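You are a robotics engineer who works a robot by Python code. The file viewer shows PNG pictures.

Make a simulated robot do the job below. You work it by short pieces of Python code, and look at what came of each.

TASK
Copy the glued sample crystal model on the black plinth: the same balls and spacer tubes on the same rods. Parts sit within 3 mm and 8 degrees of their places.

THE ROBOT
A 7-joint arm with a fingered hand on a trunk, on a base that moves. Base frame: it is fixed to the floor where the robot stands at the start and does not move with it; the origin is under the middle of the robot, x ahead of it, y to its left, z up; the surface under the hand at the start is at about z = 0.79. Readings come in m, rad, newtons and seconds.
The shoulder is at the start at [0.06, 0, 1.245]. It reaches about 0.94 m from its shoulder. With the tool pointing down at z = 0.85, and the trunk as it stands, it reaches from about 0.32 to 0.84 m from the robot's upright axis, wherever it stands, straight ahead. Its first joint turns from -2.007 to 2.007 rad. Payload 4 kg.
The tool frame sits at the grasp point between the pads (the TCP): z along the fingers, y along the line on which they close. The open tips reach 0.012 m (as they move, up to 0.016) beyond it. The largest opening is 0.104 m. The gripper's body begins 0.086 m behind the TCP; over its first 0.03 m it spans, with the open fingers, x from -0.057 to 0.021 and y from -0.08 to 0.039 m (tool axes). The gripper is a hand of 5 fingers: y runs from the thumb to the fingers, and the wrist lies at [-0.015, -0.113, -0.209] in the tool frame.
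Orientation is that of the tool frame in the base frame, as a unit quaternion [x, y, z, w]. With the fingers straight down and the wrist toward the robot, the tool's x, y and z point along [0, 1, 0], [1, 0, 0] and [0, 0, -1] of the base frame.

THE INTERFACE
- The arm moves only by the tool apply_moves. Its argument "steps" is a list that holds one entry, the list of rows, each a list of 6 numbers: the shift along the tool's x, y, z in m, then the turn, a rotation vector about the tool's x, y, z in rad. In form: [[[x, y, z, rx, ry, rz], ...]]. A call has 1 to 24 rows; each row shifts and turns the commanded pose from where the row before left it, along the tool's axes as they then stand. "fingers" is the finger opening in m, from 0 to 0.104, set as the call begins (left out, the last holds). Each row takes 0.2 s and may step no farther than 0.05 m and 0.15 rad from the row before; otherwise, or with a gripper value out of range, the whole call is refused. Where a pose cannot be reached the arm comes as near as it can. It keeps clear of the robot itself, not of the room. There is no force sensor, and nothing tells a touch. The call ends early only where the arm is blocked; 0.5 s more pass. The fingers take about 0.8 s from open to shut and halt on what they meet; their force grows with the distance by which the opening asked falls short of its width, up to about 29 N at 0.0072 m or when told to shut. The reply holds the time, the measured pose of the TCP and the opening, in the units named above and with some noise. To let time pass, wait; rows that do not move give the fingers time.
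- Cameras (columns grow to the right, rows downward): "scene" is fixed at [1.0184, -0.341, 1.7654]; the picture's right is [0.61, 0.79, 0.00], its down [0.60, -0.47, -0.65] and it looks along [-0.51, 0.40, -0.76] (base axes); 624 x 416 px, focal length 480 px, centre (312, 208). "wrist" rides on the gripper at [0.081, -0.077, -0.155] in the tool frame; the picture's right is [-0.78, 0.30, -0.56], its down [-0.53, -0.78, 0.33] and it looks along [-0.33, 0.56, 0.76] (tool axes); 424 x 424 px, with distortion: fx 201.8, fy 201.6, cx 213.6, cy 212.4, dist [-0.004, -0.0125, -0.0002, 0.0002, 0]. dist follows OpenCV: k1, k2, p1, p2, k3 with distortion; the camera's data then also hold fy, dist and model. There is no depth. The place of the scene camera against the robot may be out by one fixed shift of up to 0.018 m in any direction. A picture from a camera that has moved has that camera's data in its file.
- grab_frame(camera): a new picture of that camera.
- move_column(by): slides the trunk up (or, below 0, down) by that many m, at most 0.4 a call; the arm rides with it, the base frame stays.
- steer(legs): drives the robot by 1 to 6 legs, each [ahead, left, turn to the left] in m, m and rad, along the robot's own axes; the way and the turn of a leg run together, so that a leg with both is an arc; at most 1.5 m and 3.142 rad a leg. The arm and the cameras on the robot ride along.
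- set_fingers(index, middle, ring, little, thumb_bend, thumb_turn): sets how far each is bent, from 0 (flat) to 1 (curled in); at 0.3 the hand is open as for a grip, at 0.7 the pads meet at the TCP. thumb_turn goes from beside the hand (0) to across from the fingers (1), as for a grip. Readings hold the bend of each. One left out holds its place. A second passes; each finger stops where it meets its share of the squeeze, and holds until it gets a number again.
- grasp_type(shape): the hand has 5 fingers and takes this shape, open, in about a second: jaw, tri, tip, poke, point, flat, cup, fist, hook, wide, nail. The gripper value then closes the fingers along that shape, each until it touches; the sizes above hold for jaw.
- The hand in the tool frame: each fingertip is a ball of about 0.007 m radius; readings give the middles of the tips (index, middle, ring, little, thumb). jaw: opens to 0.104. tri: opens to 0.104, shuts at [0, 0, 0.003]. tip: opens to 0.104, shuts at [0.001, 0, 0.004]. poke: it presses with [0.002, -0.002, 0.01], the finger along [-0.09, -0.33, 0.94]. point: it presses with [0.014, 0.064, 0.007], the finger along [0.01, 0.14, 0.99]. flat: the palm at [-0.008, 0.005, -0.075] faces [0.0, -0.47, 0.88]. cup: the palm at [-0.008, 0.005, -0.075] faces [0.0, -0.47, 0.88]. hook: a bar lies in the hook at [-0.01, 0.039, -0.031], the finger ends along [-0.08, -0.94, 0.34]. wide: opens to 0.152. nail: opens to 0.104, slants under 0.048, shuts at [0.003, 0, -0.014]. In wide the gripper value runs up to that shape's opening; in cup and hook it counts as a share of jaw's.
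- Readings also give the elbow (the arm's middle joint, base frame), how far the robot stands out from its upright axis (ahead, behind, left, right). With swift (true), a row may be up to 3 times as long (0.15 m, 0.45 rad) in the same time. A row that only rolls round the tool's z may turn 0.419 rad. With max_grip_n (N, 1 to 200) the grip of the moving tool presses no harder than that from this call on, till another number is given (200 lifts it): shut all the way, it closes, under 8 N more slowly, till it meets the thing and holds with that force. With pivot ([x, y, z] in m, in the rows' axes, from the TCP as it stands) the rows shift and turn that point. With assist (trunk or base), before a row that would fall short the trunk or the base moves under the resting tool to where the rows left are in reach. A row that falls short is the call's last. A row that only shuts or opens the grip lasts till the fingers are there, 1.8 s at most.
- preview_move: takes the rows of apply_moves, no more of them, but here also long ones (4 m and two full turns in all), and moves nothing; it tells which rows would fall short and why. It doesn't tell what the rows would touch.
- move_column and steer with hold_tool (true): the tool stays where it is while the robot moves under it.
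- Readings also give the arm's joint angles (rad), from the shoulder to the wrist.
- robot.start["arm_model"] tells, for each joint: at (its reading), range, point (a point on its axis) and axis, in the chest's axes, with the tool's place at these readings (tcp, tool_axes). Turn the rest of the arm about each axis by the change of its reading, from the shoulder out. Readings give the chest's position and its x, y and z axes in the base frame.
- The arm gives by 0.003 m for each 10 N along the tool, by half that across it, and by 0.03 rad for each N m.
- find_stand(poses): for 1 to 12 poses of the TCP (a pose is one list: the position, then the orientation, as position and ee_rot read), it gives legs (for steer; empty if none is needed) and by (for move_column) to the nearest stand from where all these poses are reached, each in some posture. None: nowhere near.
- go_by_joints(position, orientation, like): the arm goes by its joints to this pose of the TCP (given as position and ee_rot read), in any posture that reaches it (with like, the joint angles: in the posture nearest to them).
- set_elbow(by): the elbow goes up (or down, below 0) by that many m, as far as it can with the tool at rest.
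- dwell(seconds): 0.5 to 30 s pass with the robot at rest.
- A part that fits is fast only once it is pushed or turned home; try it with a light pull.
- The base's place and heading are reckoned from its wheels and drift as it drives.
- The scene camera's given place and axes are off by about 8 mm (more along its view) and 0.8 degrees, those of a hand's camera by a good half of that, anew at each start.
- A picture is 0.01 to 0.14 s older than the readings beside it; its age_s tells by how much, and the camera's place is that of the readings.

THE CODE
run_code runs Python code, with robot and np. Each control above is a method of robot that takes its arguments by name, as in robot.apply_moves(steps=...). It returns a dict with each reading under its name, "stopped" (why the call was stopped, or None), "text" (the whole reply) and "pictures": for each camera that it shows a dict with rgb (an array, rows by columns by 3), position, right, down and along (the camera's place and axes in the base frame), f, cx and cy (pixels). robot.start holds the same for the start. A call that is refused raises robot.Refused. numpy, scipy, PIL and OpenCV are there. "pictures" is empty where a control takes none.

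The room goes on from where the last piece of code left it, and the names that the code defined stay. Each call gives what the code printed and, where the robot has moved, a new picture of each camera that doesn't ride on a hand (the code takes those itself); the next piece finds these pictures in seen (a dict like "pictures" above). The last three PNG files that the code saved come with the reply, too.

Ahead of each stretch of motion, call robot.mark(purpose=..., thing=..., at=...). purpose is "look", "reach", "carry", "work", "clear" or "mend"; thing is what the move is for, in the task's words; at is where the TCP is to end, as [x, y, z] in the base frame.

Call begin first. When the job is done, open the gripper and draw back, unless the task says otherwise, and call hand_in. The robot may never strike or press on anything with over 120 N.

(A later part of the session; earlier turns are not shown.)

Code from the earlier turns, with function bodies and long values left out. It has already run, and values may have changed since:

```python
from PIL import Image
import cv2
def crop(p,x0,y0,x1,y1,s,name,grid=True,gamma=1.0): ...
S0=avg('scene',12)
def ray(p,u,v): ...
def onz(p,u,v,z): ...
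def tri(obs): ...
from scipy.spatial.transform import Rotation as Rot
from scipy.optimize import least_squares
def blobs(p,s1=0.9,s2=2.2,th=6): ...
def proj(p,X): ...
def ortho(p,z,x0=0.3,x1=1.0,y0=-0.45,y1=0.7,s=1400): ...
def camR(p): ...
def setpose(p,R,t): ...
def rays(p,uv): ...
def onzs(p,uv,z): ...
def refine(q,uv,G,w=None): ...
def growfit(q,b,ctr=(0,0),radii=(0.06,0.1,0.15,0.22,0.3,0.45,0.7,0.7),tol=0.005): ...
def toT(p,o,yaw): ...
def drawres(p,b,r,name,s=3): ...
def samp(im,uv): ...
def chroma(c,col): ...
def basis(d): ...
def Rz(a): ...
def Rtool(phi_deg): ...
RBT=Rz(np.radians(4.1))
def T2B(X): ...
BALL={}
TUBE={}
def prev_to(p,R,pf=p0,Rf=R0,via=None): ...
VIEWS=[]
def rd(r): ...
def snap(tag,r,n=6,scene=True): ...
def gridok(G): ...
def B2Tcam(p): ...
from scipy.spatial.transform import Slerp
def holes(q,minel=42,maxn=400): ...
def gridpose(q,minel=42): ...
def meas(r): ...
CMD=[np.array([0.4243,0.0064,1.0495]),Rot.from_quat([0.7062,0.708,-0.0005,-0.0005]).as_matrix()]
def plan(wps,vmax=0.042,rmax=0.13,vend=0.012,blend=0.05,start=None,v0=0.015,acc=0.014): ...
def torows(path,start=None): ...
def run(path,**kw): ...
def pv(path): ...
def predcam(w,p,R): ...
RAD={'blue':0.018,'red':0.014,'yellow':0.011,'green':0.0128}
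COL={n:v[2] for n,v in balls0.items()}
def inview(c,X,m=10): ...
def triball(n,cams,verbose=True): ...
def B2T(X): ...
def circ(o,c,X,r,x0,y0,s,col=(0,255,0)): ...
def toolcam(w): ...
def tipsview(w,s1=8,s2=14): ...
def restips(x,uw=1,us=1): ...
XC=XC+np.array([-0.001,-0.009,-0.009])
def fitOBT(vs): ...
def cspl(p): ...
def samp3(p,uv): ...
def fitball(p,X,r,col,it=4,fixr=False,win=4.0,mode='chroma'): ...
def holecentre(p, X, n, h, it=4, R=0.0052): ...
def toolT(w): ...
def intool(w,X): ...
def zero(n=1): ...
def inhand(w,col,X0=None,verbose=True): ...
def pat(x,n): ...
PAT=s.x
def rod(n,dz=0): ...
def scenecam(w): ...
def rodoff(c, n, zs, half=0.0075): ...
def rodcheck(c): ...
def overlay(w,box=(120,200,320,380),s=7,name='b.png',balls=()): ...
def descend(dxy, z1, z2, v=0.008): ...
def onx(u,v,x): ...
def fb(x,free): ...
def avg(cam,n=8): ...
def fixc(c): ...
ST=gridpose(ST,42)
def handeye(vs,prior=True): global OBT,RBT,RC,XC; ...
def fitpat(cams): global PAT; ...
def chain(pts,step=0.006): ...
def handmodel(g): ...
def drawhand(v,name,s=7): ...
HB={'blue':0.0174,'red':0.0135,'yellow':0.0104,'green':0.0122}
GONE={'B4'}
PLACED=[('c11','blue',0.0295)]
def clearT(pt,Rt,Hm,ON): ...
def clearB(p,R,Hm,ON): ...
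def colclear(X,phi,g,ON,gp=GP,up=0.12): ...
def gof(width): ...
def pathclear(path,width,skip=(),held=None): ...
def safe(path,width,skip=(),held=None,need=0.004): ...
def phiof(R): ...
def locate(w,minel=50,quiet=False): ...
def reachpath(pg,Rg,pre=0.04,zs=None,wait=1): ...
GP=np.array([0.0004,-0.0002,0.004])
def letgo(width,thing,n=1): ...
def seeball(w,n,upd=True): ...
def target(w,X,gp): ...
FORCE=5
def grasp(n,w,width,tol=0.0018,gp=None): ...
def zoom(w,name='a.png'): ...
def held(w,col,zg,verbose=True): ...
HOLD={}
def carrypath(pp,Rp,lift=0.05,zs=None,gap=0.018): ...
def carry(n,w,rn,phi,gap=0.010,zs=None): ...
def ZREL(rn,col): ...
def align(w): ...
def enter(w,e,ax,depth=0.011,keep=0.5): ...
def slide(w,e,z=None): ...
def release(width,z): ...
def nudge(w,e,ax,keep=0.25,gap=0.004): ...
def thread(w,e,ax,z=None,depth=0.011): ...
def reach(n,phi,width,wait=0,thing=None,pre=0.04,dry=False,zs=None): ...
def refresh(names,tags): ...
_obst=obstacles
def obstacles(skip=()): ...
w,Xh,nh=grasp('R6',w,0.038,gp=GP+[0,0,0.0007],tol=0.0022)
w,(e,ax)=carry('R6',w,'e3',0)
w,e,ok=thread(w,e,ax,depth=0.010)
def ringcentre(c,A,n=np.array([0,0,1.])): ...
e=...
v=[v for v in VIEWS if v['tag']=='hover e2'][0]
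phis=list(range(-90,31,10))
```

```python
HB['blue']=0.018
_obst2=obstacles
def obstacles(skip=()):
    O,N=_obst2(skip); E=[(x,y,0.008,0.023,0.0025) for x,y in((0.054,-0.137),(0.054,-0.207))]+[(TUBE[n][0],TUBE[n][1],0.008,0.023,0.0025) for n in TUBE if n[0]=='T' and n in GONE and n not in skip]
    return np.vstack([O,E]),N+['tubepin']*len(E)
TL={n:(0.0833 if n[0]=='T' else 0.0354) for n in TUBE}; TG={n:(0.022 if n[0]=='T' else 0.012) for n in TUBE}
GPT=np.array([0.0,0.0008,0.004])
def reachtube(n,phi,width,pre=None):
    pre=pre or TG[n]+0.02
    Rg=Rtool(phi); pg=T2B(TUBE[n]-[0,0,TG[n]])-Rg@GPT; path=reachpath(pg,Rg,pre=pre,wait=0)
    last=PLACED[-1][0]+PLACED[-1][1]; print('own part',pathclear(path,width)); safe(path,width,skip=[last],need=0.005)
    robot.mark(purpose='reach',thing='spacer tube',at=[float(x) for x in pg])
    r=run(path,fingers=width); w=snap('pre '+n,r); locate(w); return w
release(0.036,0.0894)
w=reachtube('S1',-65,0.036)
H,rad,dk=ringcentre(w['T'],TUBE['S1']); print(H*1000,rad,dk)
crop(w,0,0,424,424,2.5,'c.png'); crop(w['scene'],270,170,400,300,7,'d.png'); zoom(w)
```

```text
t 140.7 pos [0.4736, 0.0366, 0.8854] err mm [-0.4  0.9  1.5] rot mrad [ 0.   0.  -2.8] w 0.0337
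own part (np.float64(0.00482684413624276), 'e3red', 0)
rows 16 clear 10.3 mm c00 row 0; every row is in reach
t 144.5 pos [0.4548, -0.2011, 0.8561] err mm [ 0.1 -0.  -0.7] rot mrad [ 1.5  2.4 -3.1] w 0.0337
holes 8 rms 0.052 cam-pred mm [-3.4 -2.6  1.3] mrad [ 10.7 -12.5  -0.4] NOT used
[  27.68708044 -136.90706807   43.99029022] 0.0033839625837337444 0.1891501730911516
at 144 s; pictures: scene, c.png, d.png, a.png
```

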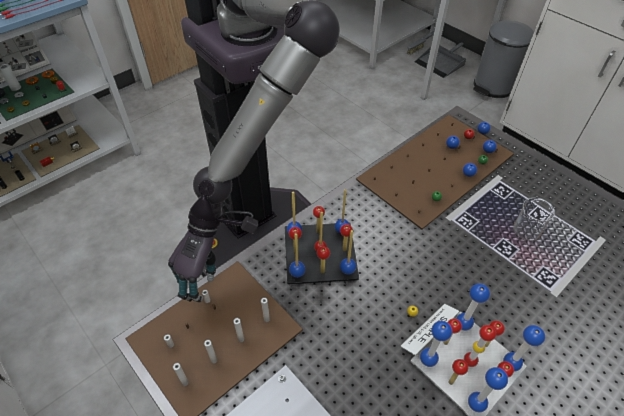

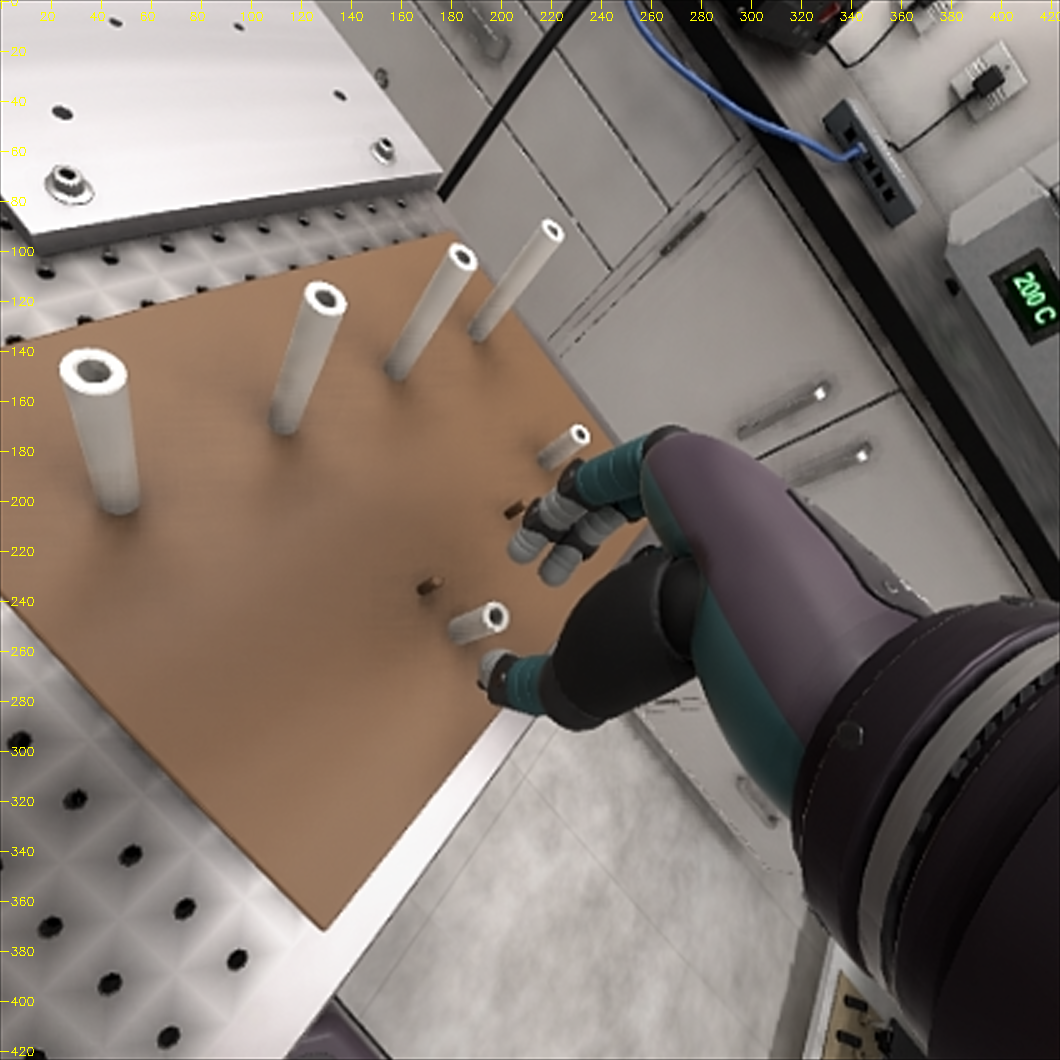

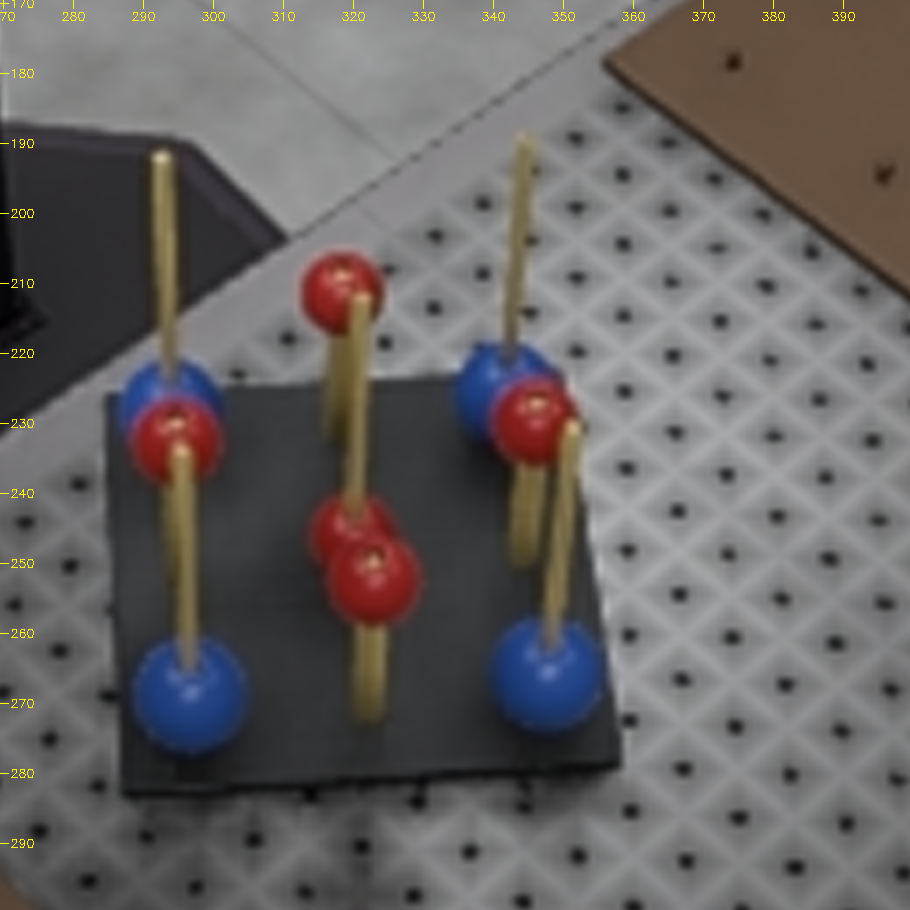

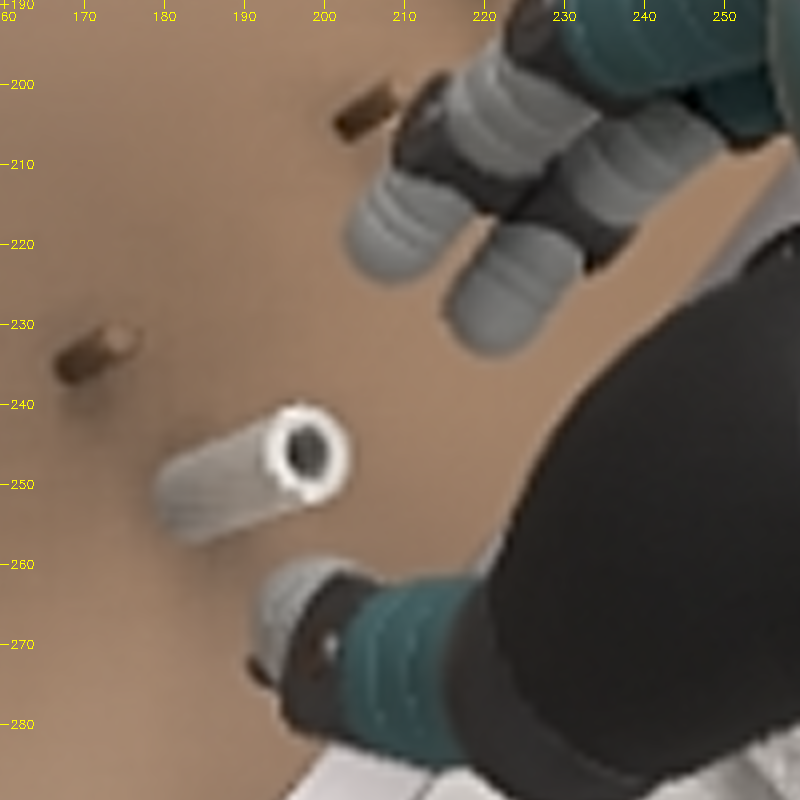

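```python
def seetube(w,n):
    H,rad,dk=ringcentre(w['T'],TUBE[n]); H,rad,dk=ringcentre(w['T'],H); print(n,'top',(H*1000).round(1),'was',(TUBE[n]*1000).round(1),'bore r %.2f'%(rad*1000),round(dk,2)); assert 0.0027<rad<0.004 and dk<0.6; return H
def grasptube(n,w,width=0.024,tol=0.0015):
    A=seetube(w,n); assert np.linalg.norm(A-TUBE[n])<0.005
    t=target(w,A-[0,0,TG[n]],GPT); t=t-0.4*(meas(w['r'])[0]-CMD[0])
    path=plan([(np.r_[t[:2],CMD[0][2]-0.012],CMD[1],0.008),(t,CMD[1])],vmax=0.018,v0=0.012,vend=0.006); safe(path,width,skip=[n],need=0.003)
    r=run(path,fingers=width); w=snap('at '+n,r); locate(w); A=seetube(w,n); e=intool(w,A-[0,0,TG[n]])-GPT; print('off centre mm',(e*1000).round(1))
    if np.linalg.norm(e[:2])>tol:
        e[2]=0; r=run([(CMD[0]+0.85*CMD[1]@e,CMD[1])],fingers=width-0.005); w=snap('at2 '+n,r); locate(w); A=seetube(w,n); e=intool(w,A-[0,0,TG[n]])-GPT; print('off centre mm',(e*1000).round(1))
    HOLD.clear(); HOLD.update(n=n,col='long' if n[0]=='T' else 'short',A0=intool(w,A),w0=w,L=TL[n])
    r=run(zero(1),fingers=0.0,max_grip_n=FORCE); w=snap('grip '+n,r); locate(w,quiet=True); print(np.array(r['fingertips'])[[0,1,4]].tolist()); GONE.add(n); return w
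w=grasptube('S1',w)
a=crop(HOLD['w0'],175,205,245,275,12,None); b=crop(w,175,205,245,275,12,None); Image.fromarray(np.concatenate([a,b],1)).save('a.png')
print(HOLD['A0'],ringcentre(toolcam(w),HOLD['A0'],np.array([0,0,-1.])))
```

```text
S1 top [  27.7 -136.9   44. ] was [  26.9 -137.6   44. ] bore r 3.38 0.19
rows 3 clear 10.8 mm tubepin row 2; every row is in reach
t 145.6 pos [0.4548, -0.1999, 0.8251] err mm [-0.7  0.4 -0. ] rot mrad [ 1.5  2.4 -3.1] w 0.0258
S1 top [  27.  -136.8   44. ] was [  26.9 -137.6   44. ] bore r 3.36 0.24
off centre mm [-0.1  0.4  0.3]
t 147.4 pos [0.4547, -0.1998, 0.825] err mm [-0.8  0.5 -0.1] rot mrad [ 1.5  2.4 -3.1] w 0.0019
[[0.0087, 0.0054, 0.0044], [-0.009, 0.0077, 0.0034], [0.0006, -0.0123, 0.0026]]
[-0.0001514   0.0011719  -0.00773813] (array([-0.00152058,  0.00070306, -0.00773813]), np.float64(0.0031074717440503223), np.float64(0.2978052741904061))
at 147 s; pictures: scene, a.png
```

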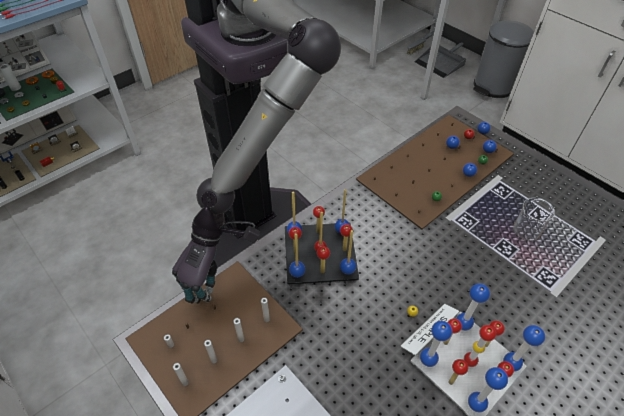

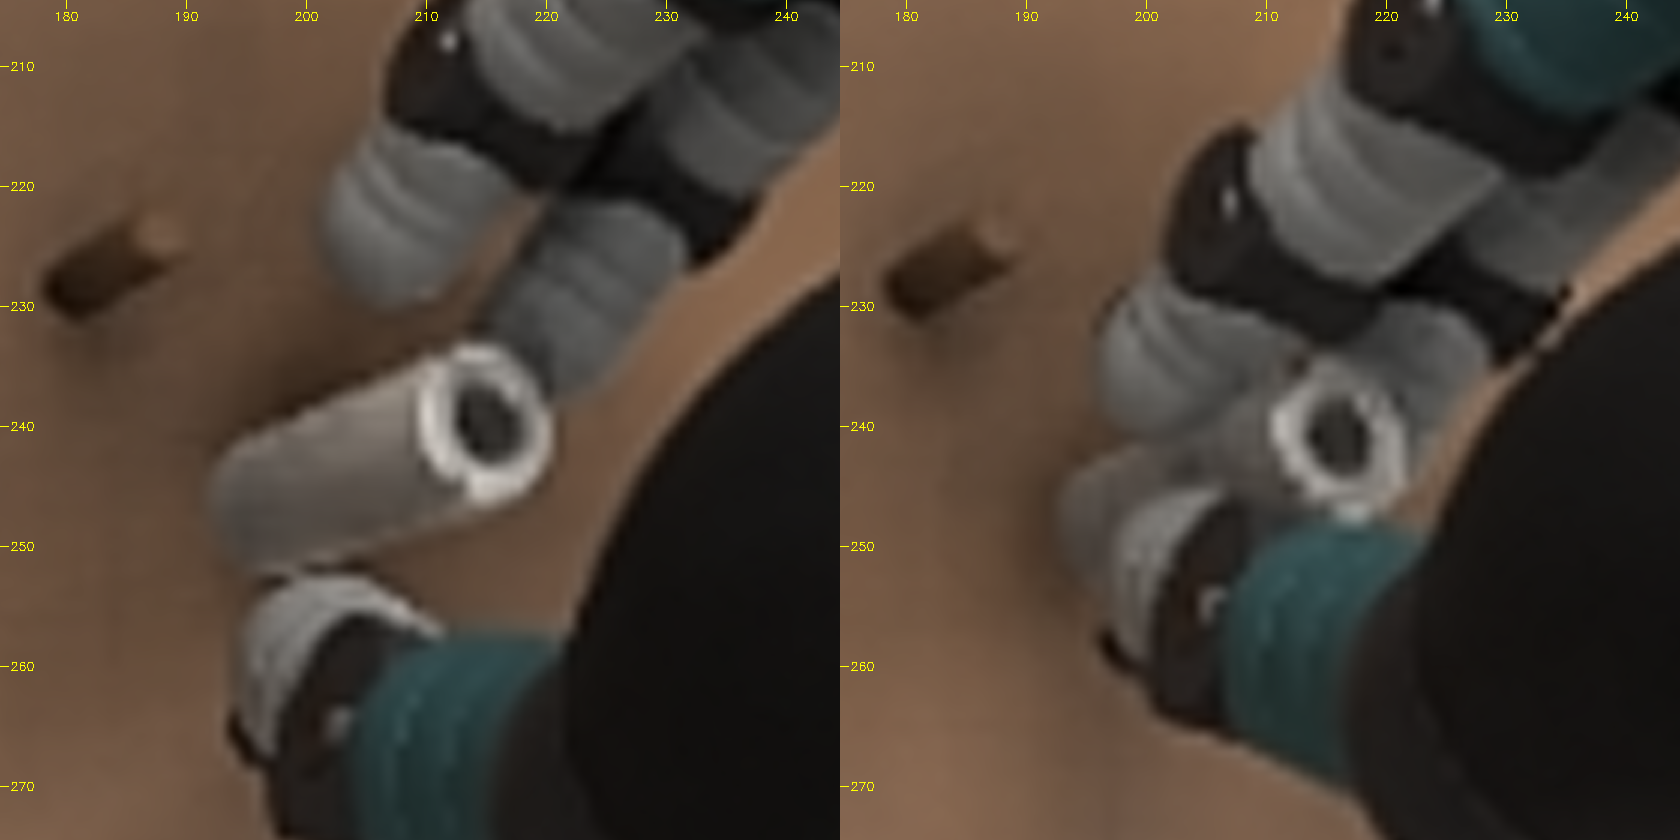

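```python
RT=0.0066
def handmask(w):
    tips=np.array(w['r']['fingertips']); tc=toolcam(w); m=np.zeros((424*4,424*4),np.uint8)
    t,i,mi=tips[4],tips[0],tips[1]
    S=chain([(*t,0.008),(t[0]+0.003,t[1]-0.007,t[2]-0.016,0.0098),(0.007,t[1]*0.3-0.035,-0.052,0.013)],0.002)
    for f in(i,mi): S+=chain([(*f,0.0072),(f[0]+0.001,f[1]+0.011,f[2]-0.009,0.008),(f[0]+0.002,f[1]*0.45+0.032,-0.03,0.009)],0.002)
    th=np.linspace(0,6.28,30)
    for h in S:
        d=h[:3]-XC; D=np.linalg.norm(d); d/=D; a,b=basis(d); al=np.arcsin(h[3]/D)
        cv2.fillPoly(m,[((proj(tc,XC+np.cos(al)*d+np.sin(al)*(np.cos(th)[:,None]*a+np.sin(th)[:,None]*b))+.5)*4).astype(np.int32)],255)
    return cv2.dilate(m,np.ones((7,7),np.uint8))
def tubepts(c,A,n,L,st,ang):
    # outline points: sides at stations st (signed by side), bottom arc at angles ang
    v=A+n*L/2-c['position']; s=np.cross(n,v); s/=np.linalg.norm(s); t=np.cross(n,s)
    if t@v>0: t=-t
    P=[A+n*abs(x)+np.sign(x)*RT*s for x in st]+[A+n*L+RT*(np.cos(a)*t+np.sin(a)*s) for a in ang]
    Q=[A+n*abs(x)+np.sign(x)*1.1*RT*s for x in st]+[A+n*L+1.1*RT*(np.cos(a)*t+np.sin(a)*s) for a in ang]
    uv=proj(c,np.array(P)); N=proj(c,np.array(Q))-uv
    ax=proj(c,np.array([A,A+n*L])); ax=ax[1]-ax[0]; ax/=np.linalg.norm(ax); k=len(st); N[:k]-=np.outer(N[:k]@ax,ax)
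    return uv,N/np.linalg.norm(N,axis=1,keepdims=True)
def edges(c,uv,N,win,thr=5):
    t=np.arange(-win,win+0.01,0.1); T=np.stack([-N[:,1],N[:,0]],1)
    px=np.mean([samp3(c,uv[:,None]+t[None,:,None]*N[:,None]+o*T[:,None]) for o in(-0.5,0,0.5)],0)
    g=np.linalg.norm(np.gradient(px,0.1,axis=1),axis=2)/np.sqrt(3); out=np.full(len(uv),np.nan)
    for i in range(len(uv)):
        j=np.argmax(g[i]*np.exp(-0.5*(t/(win*1.2))**2))
        if j<3 or j>len(t)-4 or g[i,j]<thr: continue
        wt=np.clip(g[i]-0.6*g[i,j],0,None)*(abs(t-t[j])<1.0); out[i]=(wt*t).sum()/wt.sum()
    return out
def fittube(w,A=None,n=None,name='a.png',verbose=True,fingers=True):
    c=toolcam(w); L=HOLD['L']; A0=HOLD['A0']; A=HOLD.get('A',A0) if A is None else A; n=HOLD.get('ax',np.array([0,0,1.])) if n is None else n
    m=handmask(w); tips=np.array(w['r']['fingertips'])
    H,rad,dk=ringcentre(c,A,-n); H,rad,dk=ringcentre(c,H,-n); top=proj(c,H)[0]; okt=0.0026<rad<0.0041 and dk<0.6 and HOLD.get('topfree',True)
    if okt: A=H
    x=np.r_[A,n[:2]/n[2]]; ss=np.arange(0.008,L-0.001,0.0015); st=np.r_[ss,-ss]; ang=np.radians(np.arange(-75,76,7.5))
    for it,win in enumerate((3.0,2.0,1.5,1.5)):
        un=lambda x:np.r_[x[3:],1]/np.linalg.norm(np.r_[x[3:],1])
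        uv,N=tubepts(c,x[:3],un(x),L,st,ang); o=edges(c,uv,N,win); E=uv+np.nan_to_num(o)[:,None]*N
        ok=np.isfinite(o)&(m[((E[:,1]+.5)*4).astype(int),((E[:,0]+.5)*4).astype(int)]==0)&(m[((uv[:,1]+.5)*4).astype(int),((uv[:,0]+.5)*4).astype(int)]==0)
        def f(x):
            u2,_=tubepts(c,x[:3],un(x),L,st,ang); r=((u2-E)*N).sum(1)[ok]/0.25; r=np.sign(r)*np.sqrt(np.log1p(r*r))*0.6
            G=x[:3]+np.r_[x[3:],1]*(0.0035-x[2]); pr=[(x[2]-A0[2])/0.0006]
            if fingers: pr+=[(G[1]-(tips[4,1]+tips[:2,1].mean())/2-0.0028)/0.0015,(G[0]-tips[:2,0].mean())/0.0015]
            return np.r_[r,(proj(c,x[:3])[0]-top)/0.15*okt,pr,x[3:]/0.2]
        s=least_squares(f,x,x_scale=0.001); x=s.x
    A,n=x[:3],un(x); B=A+n*L; uv,N=tubepts(c,A,n,L,st,ang); res=((uv-E)*N).sum(1); k=len(ss)
    if verbose: print('tube top',(A*1000).round(2),'bottom',(B*1000).round(2),'tilt',np.degrees(n[:2]).round(2),'ring',okt,'| pts',ok[:k].sum(),ok[k:2*k].sum(),ok[2*k:].sum(),'med res',[round(float(np.median(res[sl][ok[sl]])),2) if ok[sl].any() else None for sl in(slice(0,k),slice(k,2*k),slice(2*k,None))])
    x0,y0,sc=(160,212,13); o=crop(c,x0,y0,x0+80,y0+64,sc,None,gamma=0.8)
    for p_ in uv: cv2.circle(o,tuple(((p_-[x0,y0]+.5)*sc).astype(int)),1,(0,255,0),-1)
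    for p_ in E[ok]: cv2.circle(o,tuple(((p_-[x0,y0]+.5)*sc).astype(int)),2,(255,0,0),-1)
    cv2.circle(o,tuple(((top-[x0,y0]+.5)*sc).astype(int)),2,(0,255,255),-1)
    if name: Image.fromarray(o).save(name)
    return A,n
fittube(HOLD['w0'],fingers=False); HOLD['A'],HOLD['ax']=fittube(w,name='b.png')
```

```text
tube top [-0.13  1.11 -7.82] bottom [-0.16  1.16 27.58] tilt [-0.05  0.08] ring True | pts 12 18 14 med res [-0.12, -0.04, 0.03]
tube top [-1.46  0.6  -7.88] bottom [-1.89  0.   27.52] tilt [-0.7  -0.98] ring True | pts 0 3 15 med res [None, 0.09, 0.0]
at 147 s; pictures: a.png, b.png
```

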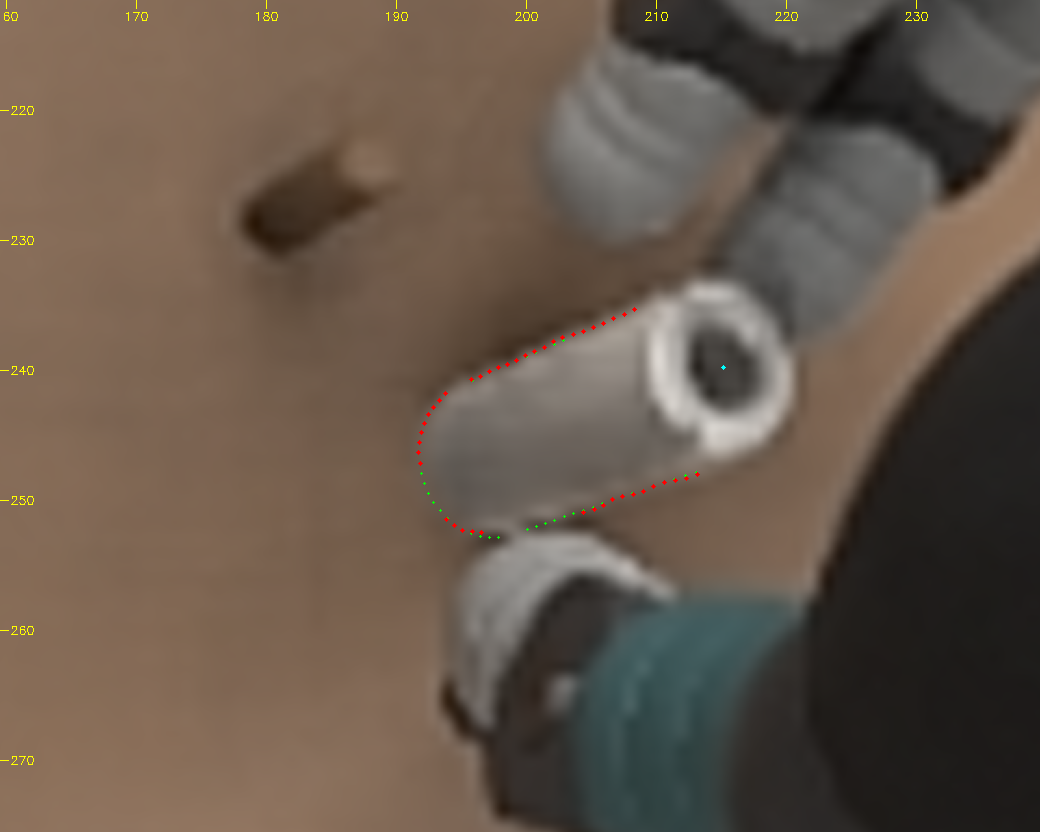

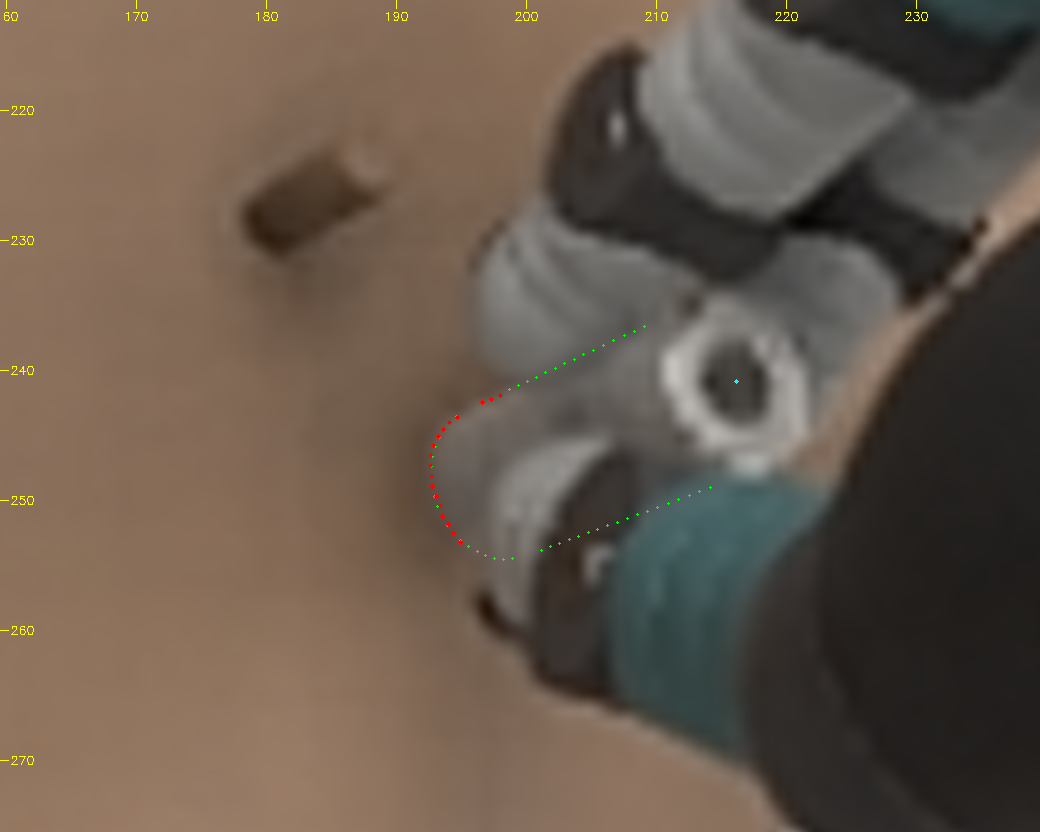

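```python
def upright(R,n):
    # small turn of the tool that makes the held axis n (tool frame, pointing down) plumb in the table frame
    a=R@n; b=RBT@np.array([0,0,-1.]); k=np.cross(a,b); return Rot.from_rotvec(k).as_matrix()@R
def heldspheres():
    A,n,L=HOLD['A'],HOLD['ax'],HOLD['L']; return np.array([np.r_[A+n*s,RT] for s in np.linspace(RT,L-RT,10)])
def aligntube(w,name='a.png'):
    A,n=fittube(w,name=name); HOLD['A'],HOLD['ax']=A,n; pt,Rt=toolT(w); B=pt+Rt@(A+n*HOLD['L']); ax=Rt@n; e=B-rod(HOLD['rn'])
    print('tube foot-rod mm',(e*1000).round(2),'lean deg',np.degrees(ax[:2]).round(2)); rodcheck(w['T']); return e,ax
def scenetube(w,name='c.png'):
    sc=scenecam(w); pt,Rt=toolT(w); A=pt+Rt@HOLD['A']; n=Rt@HOLD['ax']; L=HOLD['L']; u,v=proj(sc,A+n*L)[0].astype(int); x0,y0,s=u-20,v-25,20
    o=crop(sc,x0,y0,x0+40,y0+45,s,None,gamma=0.7); o2=o.copy(); ss=np.arange(0.004,L,0.003); uv,N=tubepts(sc,A,n,L,np.r_[ss,-ss],np.radians(np.arange(-75,76,15)))
    for p_ in uv: cv2.circle(o2,tuple(((p_-[x0,y0]+.5)*s).astype(int)),2,(0,255,0),-1)
    for z in np.arange(0,-0.05,-0.004): cv2.circle(o2,tuple(((proj(sc,rod(HOLD['rn'],z))[0]-[x0,y0]+.5)*s).astype(int)),2,(255,0,0),-1)
    Image.fromarray(np.concatenate([o,o2],1)).save(name)
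def carrytube(w,rn,phi,gap=0.009,zrel=None):
    HOLD['rn']=rn; HOLD['zrel']=zrel; A,n,L=HOLD['A'],HOLD['ax'],HOLD['L']; Bt=A+n*L
    Rp=upright(Rtool(phi),n); pp=T2B(rod(rn,gap))-Rp@Bt; zs=T2B([0.1,0.1,0.168])[2]+Bt[2]+0.022
    p=CMD[0]; d=pp-p; d[2]=0; Ln=np.linalg.norm(d); u=d/Ln; lift=0.105 if L>0.05 else 0.11
    c=T2B(np.r_[PAT[:2],0]); t1=min(t for t in np.arange(0,Ln,0.01) if np.linalg.norm((p+u*t-c)[:2])<0.15)
    if t1>0.12: wps=[(p+[0,0,lift+0.02],CMD[1],0.035),(np.r_[(p+u*t1)[:2],zs],Slerp([0,1],Rot.from_matrix([CMD[1],Rp]))(min(1,t1/Ln*1.1)).as_matrix(),0.05)]
    else: wps=[(np.r_[p[:2],zs],CMD[1],0.045)]
    wps+=[(np.r_[pp[:2],zs],Rp,0.025),(pp,Rp)]; path=plan(wps,v0=0.006,vend=0.007,acc=0.011)
    safe(path[1:],0.006,skip=[HOLD['n']],held=heldspheres(),need=0.004)
    robot.mark(purpose='carry',thing='spacer tube',at=[float(x) for x in T2B(np.r_[pat(PAT,rn),zrel])-Rp@Bt])
    r=run(path); w=snap('hover '+rn,r); locate(w); e,ax=aligntube(w); scenetube(w); return w,(e,ax)
w,(e,ax)=carrytube(w,'mid',-60,zrel=0.082); overlay(w);
```

```text
rows 14 clear 8.0 mm mid row 13; every row is in reach
t 150.9 pos [0.5068, 0.0859, 0.9856] err mm [-0.9 -0.7  1.5] rot mrad [-2.   7.3 -1.7] w 0.0018
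holes 107 rms 0.059 cam-pred mm [ 0.9  0.8 -0.5] mrad [-0.5 -0.1 -1.7] used
tube top [-0.57  0.67 -7.77] bottom [-1.4  -0.56 27.6 ] tilt [-1.34 -1.99] ring True | pts 0 4 15 med res [None, -0.23, -0.02]
tube foot-rod mm [-0.17  0.89  9.91] lean deg [-1.43  0.52]
 c00 0.02(10,w5.7) c01 0.10(6,w6.0) c11 0.12(10,w5.6) mid 0.12(10,w6.3)
at 151 s; pictures: scene, a.png, c.png, b.png
```

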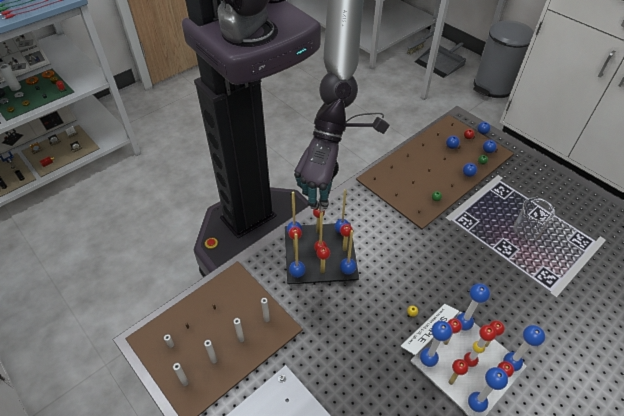

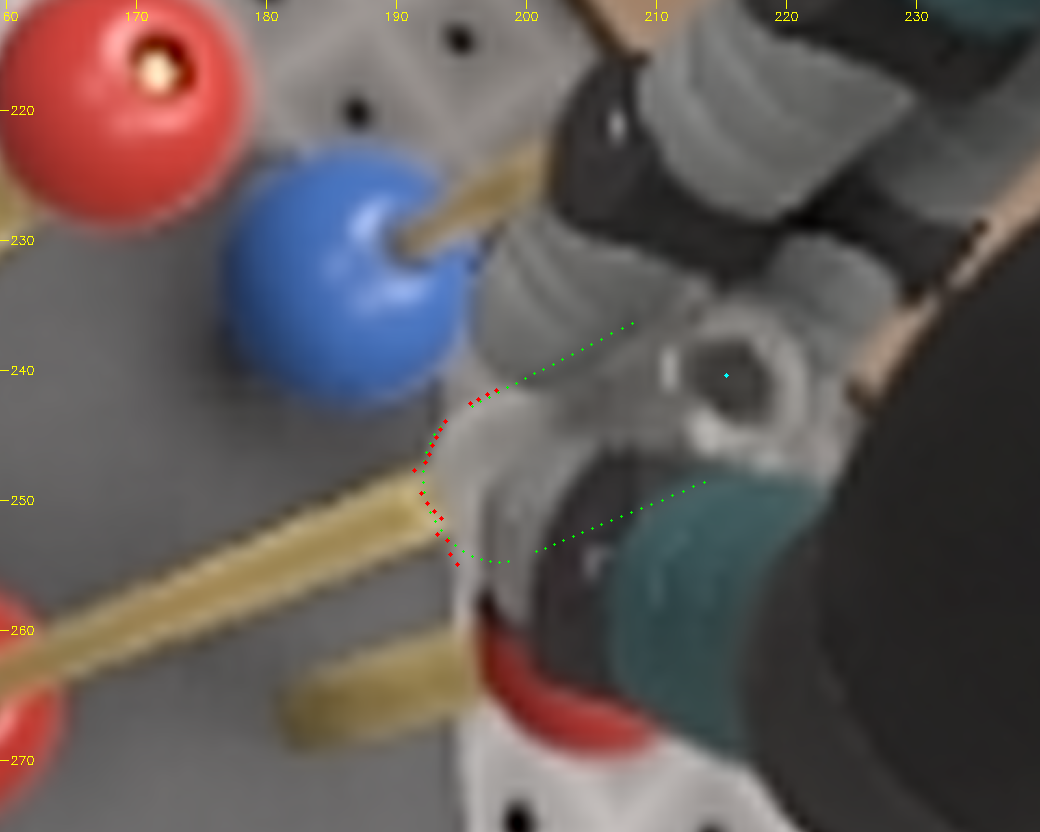

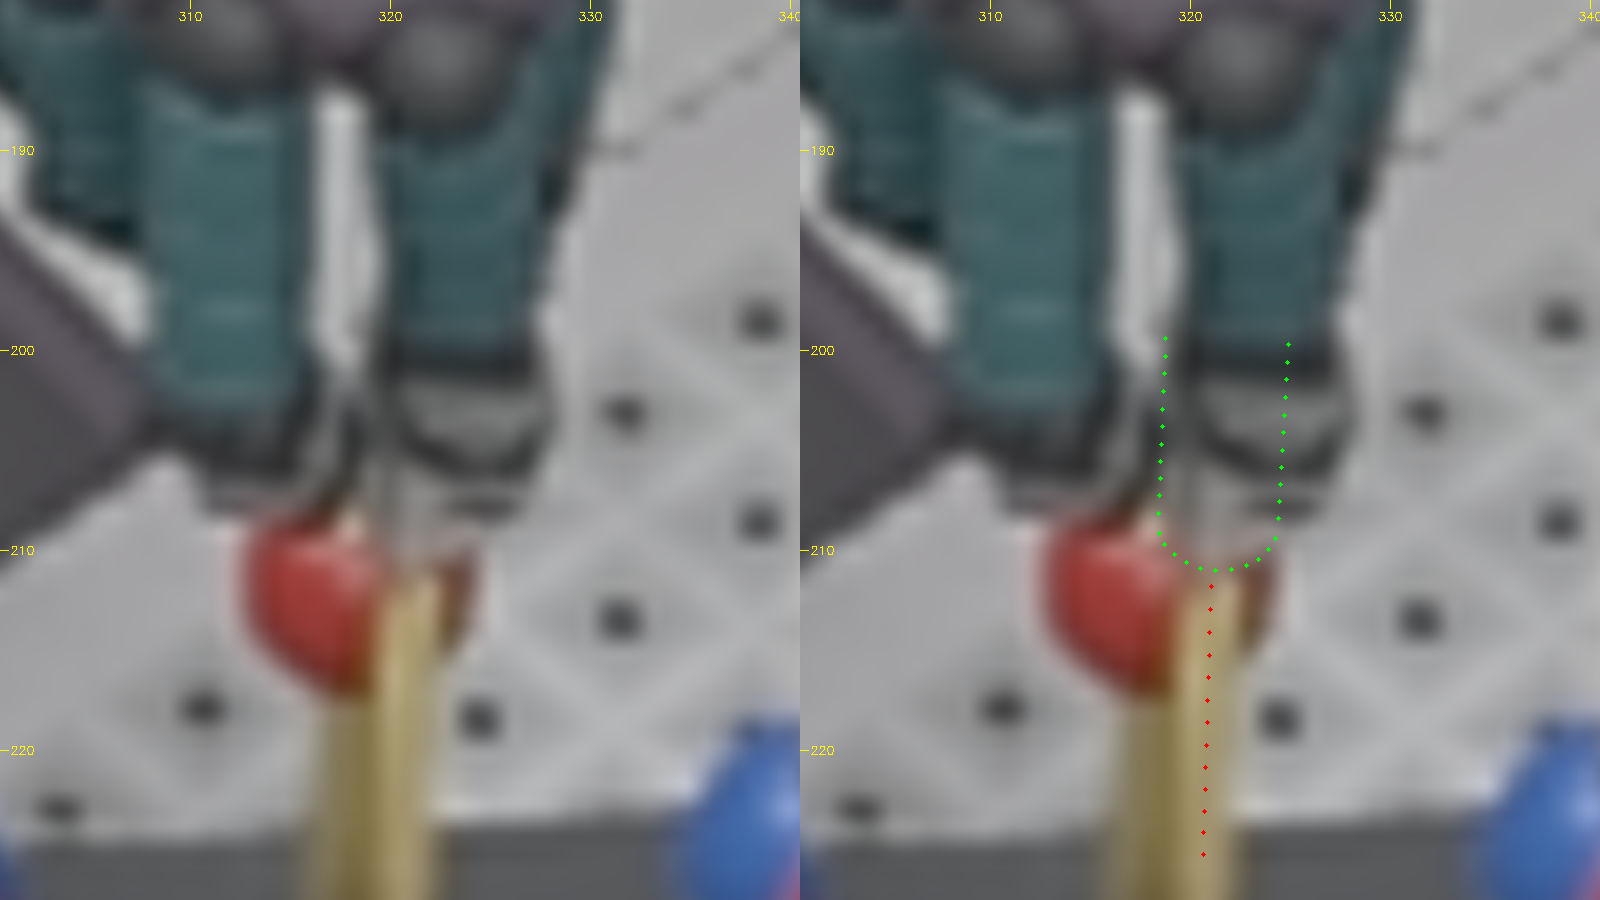

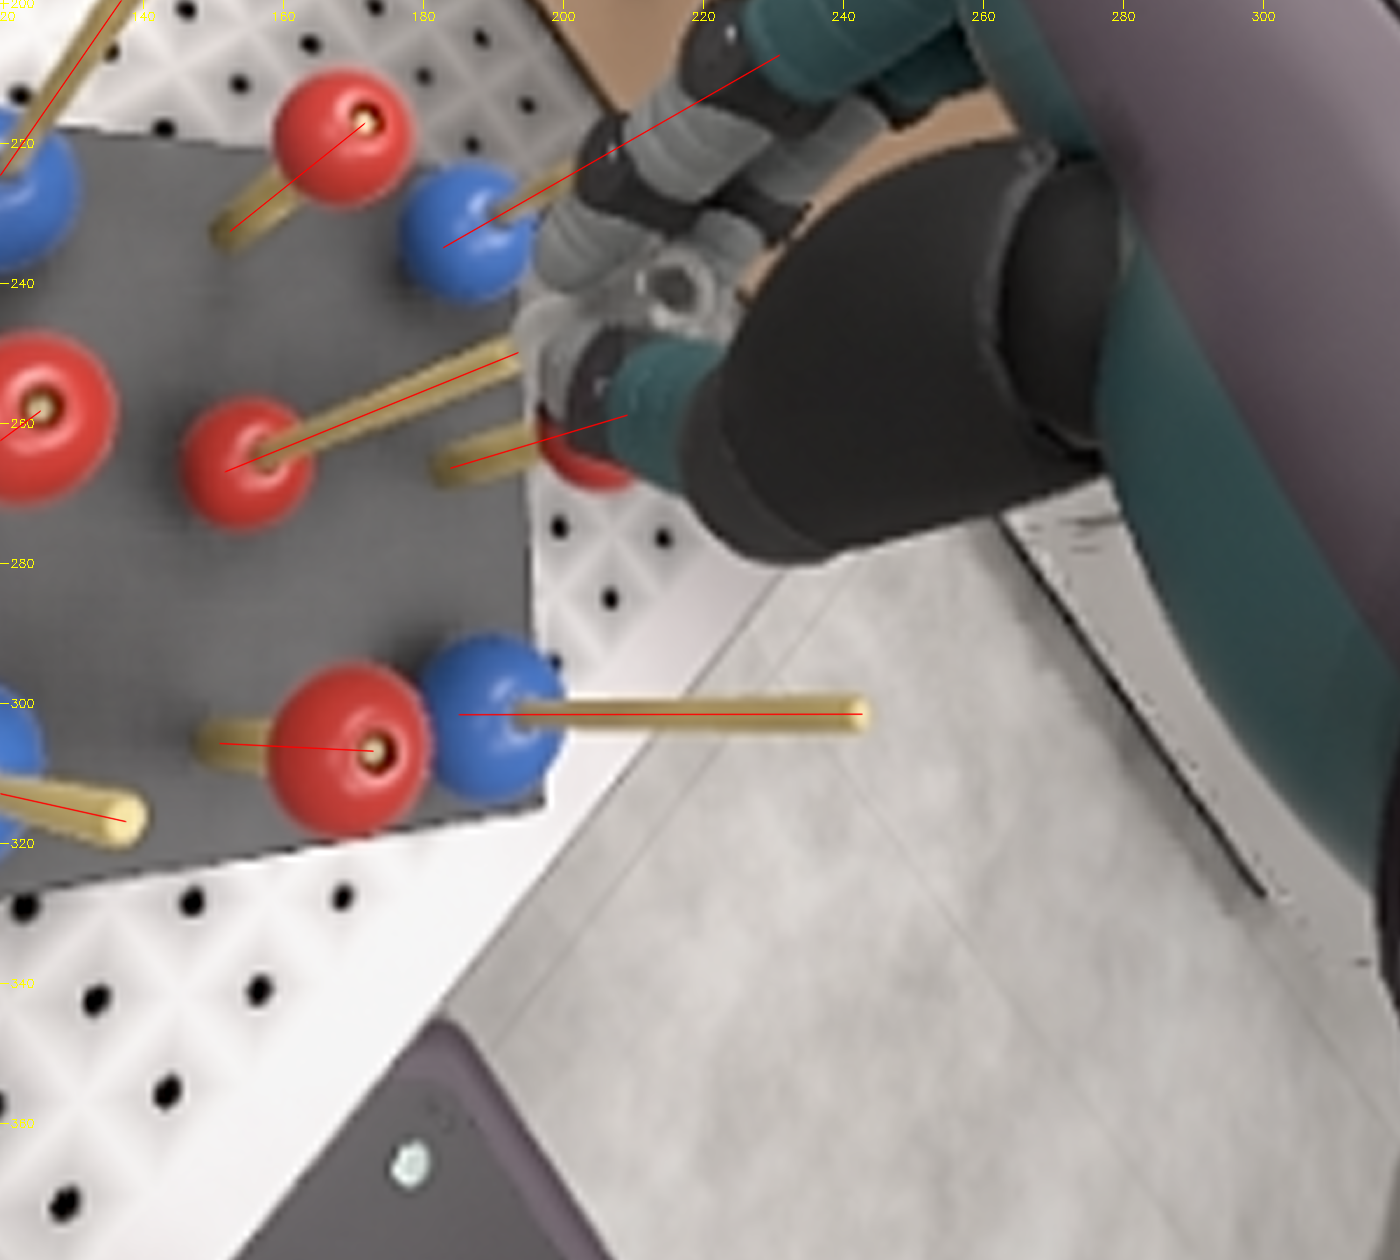

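```python
def tubemove(w,e,ax,dz,keep=0.2,tiltgain=0.7,lead=0.003,v=0.005):
    Bt=HOLD['A']+HOLD['ax']*HOLD['L']; err=RBT.T@(meas(w['r'])[0]-CMD[0]); k=RBT@np.cross(ax,[0,0,-1.])*tiltgain
    if np.linalg.norm(k)<np.radians(0.3): k=k*0
    R=Rot.from_rotvec(k).as_matrix()@CMD[1]; p=CMD[0]+CMD[1]@Bt-R@Bt+RBT@np.r_[-e[:2]+keep*err[:2],0]
    if dz<=0.008 and lead is None: return [(p+[0,0,-dz],R)]
    n=max(1,int(np.ceil((dz-lead)/v))); return [(p+[0,0,-lead],R)]+[(p+[0,0,-lead-(dz-lead)*(i+1)/n],R) for i in range(n)]
def tubenudge(w,e,ax,gap=0.003,tiltgain=0.7):
    r=run(tubemove(w,e,ax,max(0,e[2]-gap),lead=None,tiltgain=tiltgain)); w=snap('near '+HOLD['rn'],r); locate(w); e,ax=aligntube(w); scenetube(w); return w,(e,ax)
w,(e,ax)=tubenudge(w,e,ax,tiltgain=0.5)
```

```text
t 151.7 pos [0.5075, 0.086, 0.9781] err mm [0.1 0.3 0.9] rot mrad [-1.4  0.6 -1.7] w 0.0017
holes 103 rms 0.066 cam-pred mm [ 0.9  0.9 -0.8] mrad [-1.9  0.9 -1.8] used
tube top [-0.24  0.78 -7.76] bottom [-1.74 -0.07 27.6 ] tilt [-2.42 -1.38] ring True | pts 0 4 13 med res [None, -0.08, 0.02]
tube foot-rod mm [0.77 0.02 2.38] lean deg [-1.1  -0.83]
 c00 0.13(10,w5.5) c01 0.09(6,w6.1) c11 0.15(10,w5.6) mid 0.12(10,w6.3)
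at 152 s; pictures: scene, a.png, c.png
```

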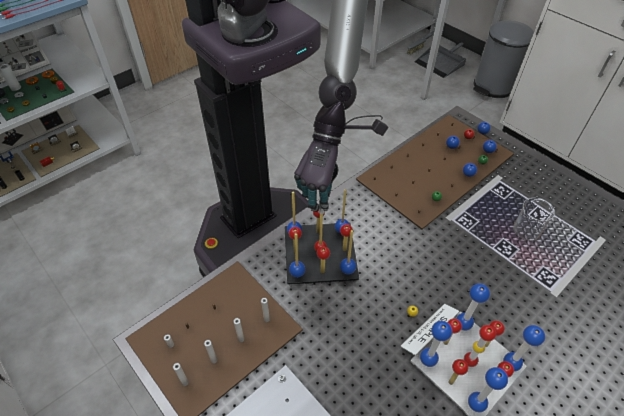

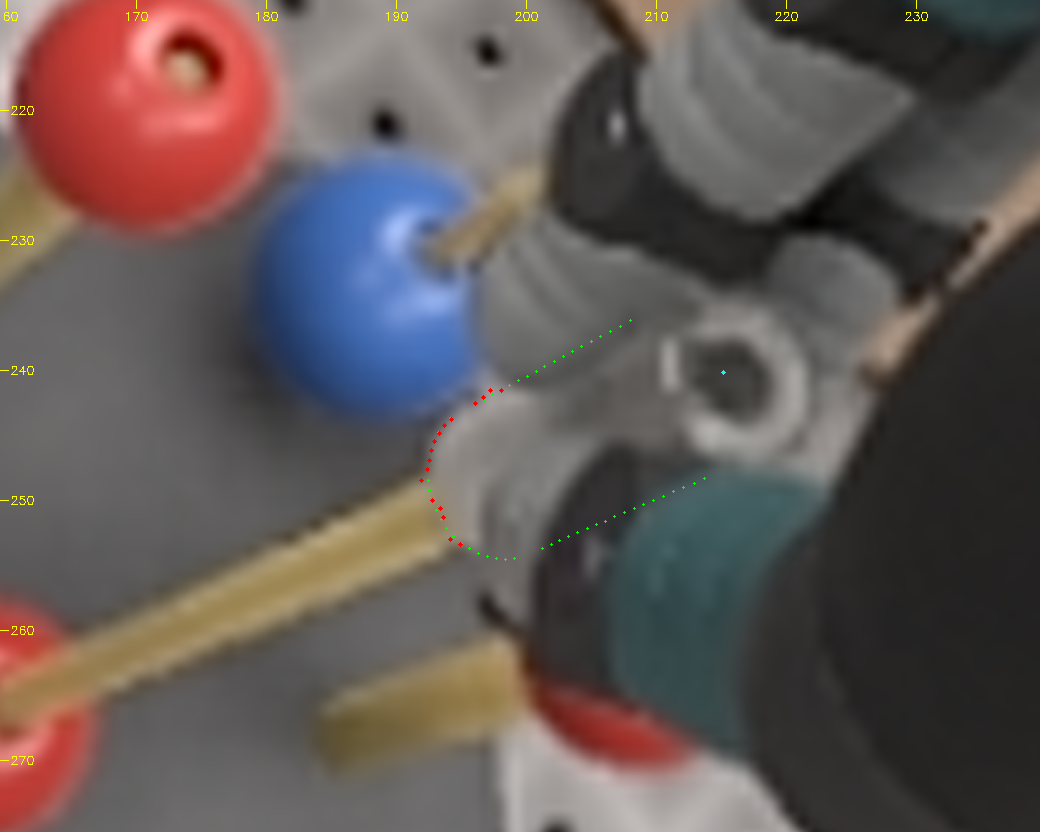

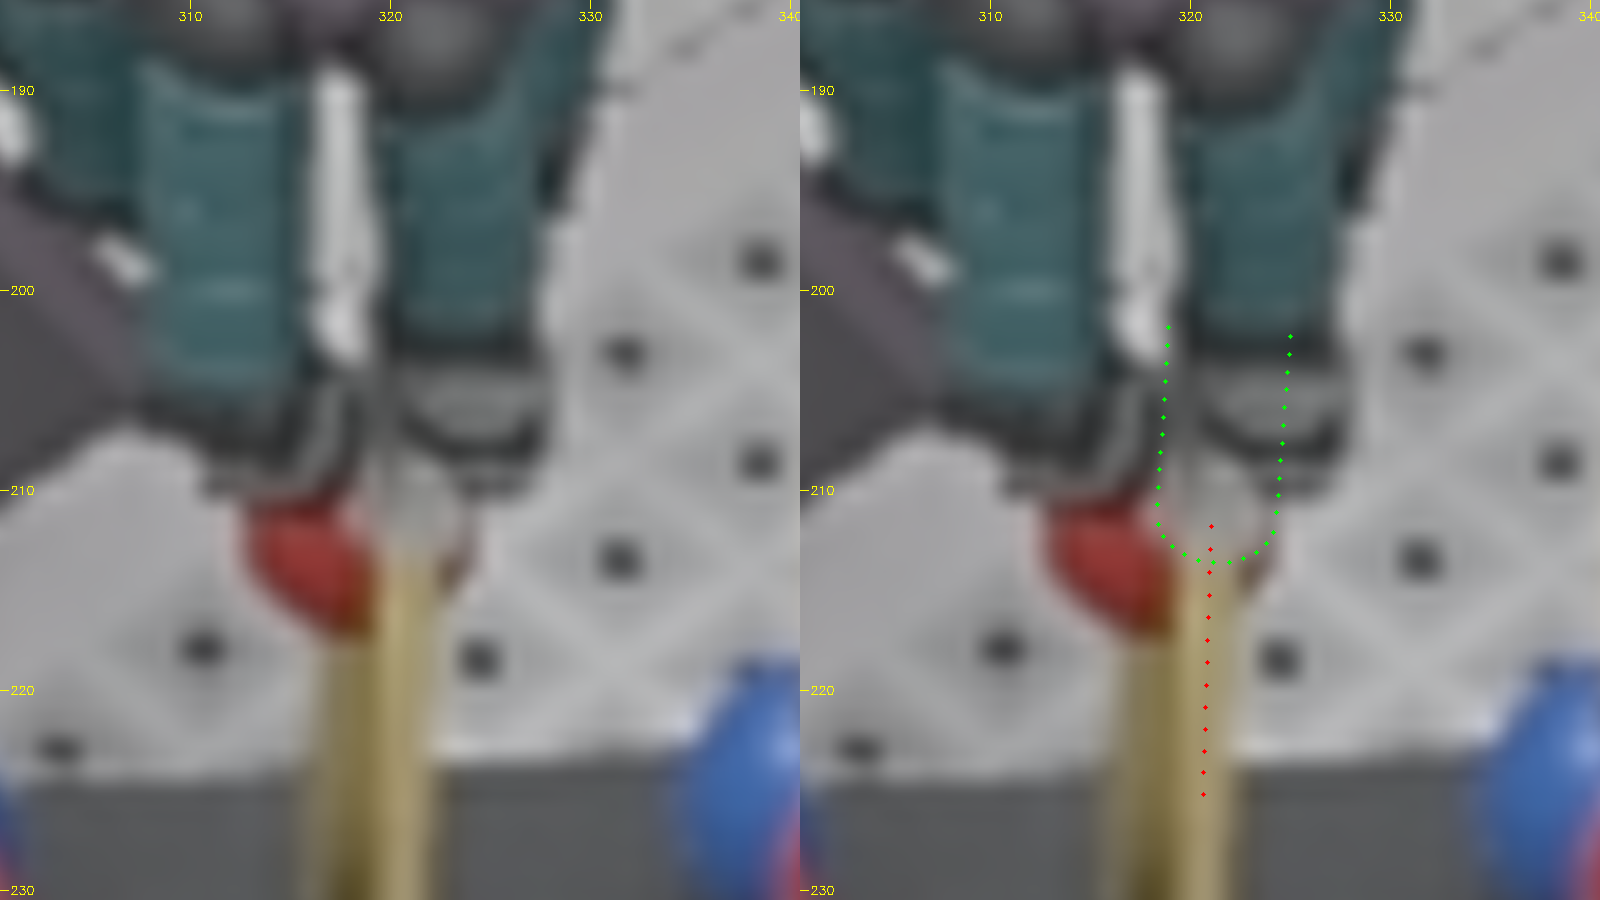

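```python
def tubeenter(w,e,ax,depth=0.007,tiltgain=0.3):
    A0=HOLD['A'].copy(); n0=HOLD['ax'].copy()
    r=run(tubemove(w,e,ax,e[2]+depth,lead=min(0.001,max(e[2]-0.002,0)),tiltgain=tiltgain,v=0.004)); w=snap('in '+HOLD['rn'],r); locate(w); e2,ax2=aligntube(w); scenetube(w)
    sh=np.linalg.norm(HOLD['A']-A0); tl=np.degrees(np.linalg.norm(HOLD['ax']-n0)); dz=r['position'][2]-CMD[0][2]
    ok=sh<0.0018 and tl<3.5 and dz<0.0028 and np.linalg.norm(e2[:2])<0.0015 and e2[2]<-0.003
    print('shift in hand %.1f mm, tilt change %.1f, dz %.1f'%(sh*1000,tl,dz*1000),'ENTERED' if ok else 'DOUBT'); return w,e2,ax2,ok
w,e,ax,ok=tubeenter(w,np.array([0.0005,-0.0001,e[2]]),ax)
```

```text
t 153.0 pos [0.5067, 0.0881, 0.9685] err mm [-0.1  2.4  0.7] rot mrad [ 1.2  1.8 -1.5] w 0.0008
holes 98 rms 0.074 cam-pred mm [ 0.9 -0.6 -0.3] mrad [-2.5  0.4 -1.7] used
tube top [ 0.24  1.3  -7.7 ] bottom [-1.95  0.45 27.62] tilt [-3.56 -1.37] ring True | pts 0 3 15 med res [None, 0.21, -0.03]
tube foot-rod mm [ 0.37  0.18 -6.77] lean deg [-1.82 -0.97]
 c00 0.14(10,w5.6) c01 0.14(6,w6.1) c11 0.08(10,w5.7) mid 0.11(8,w6.3)
shift in hand 0.7 mm, tilt change 1.1, dz 0.7 ENTERED
at 153 s; pictures: scene, a.png, c.png
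```

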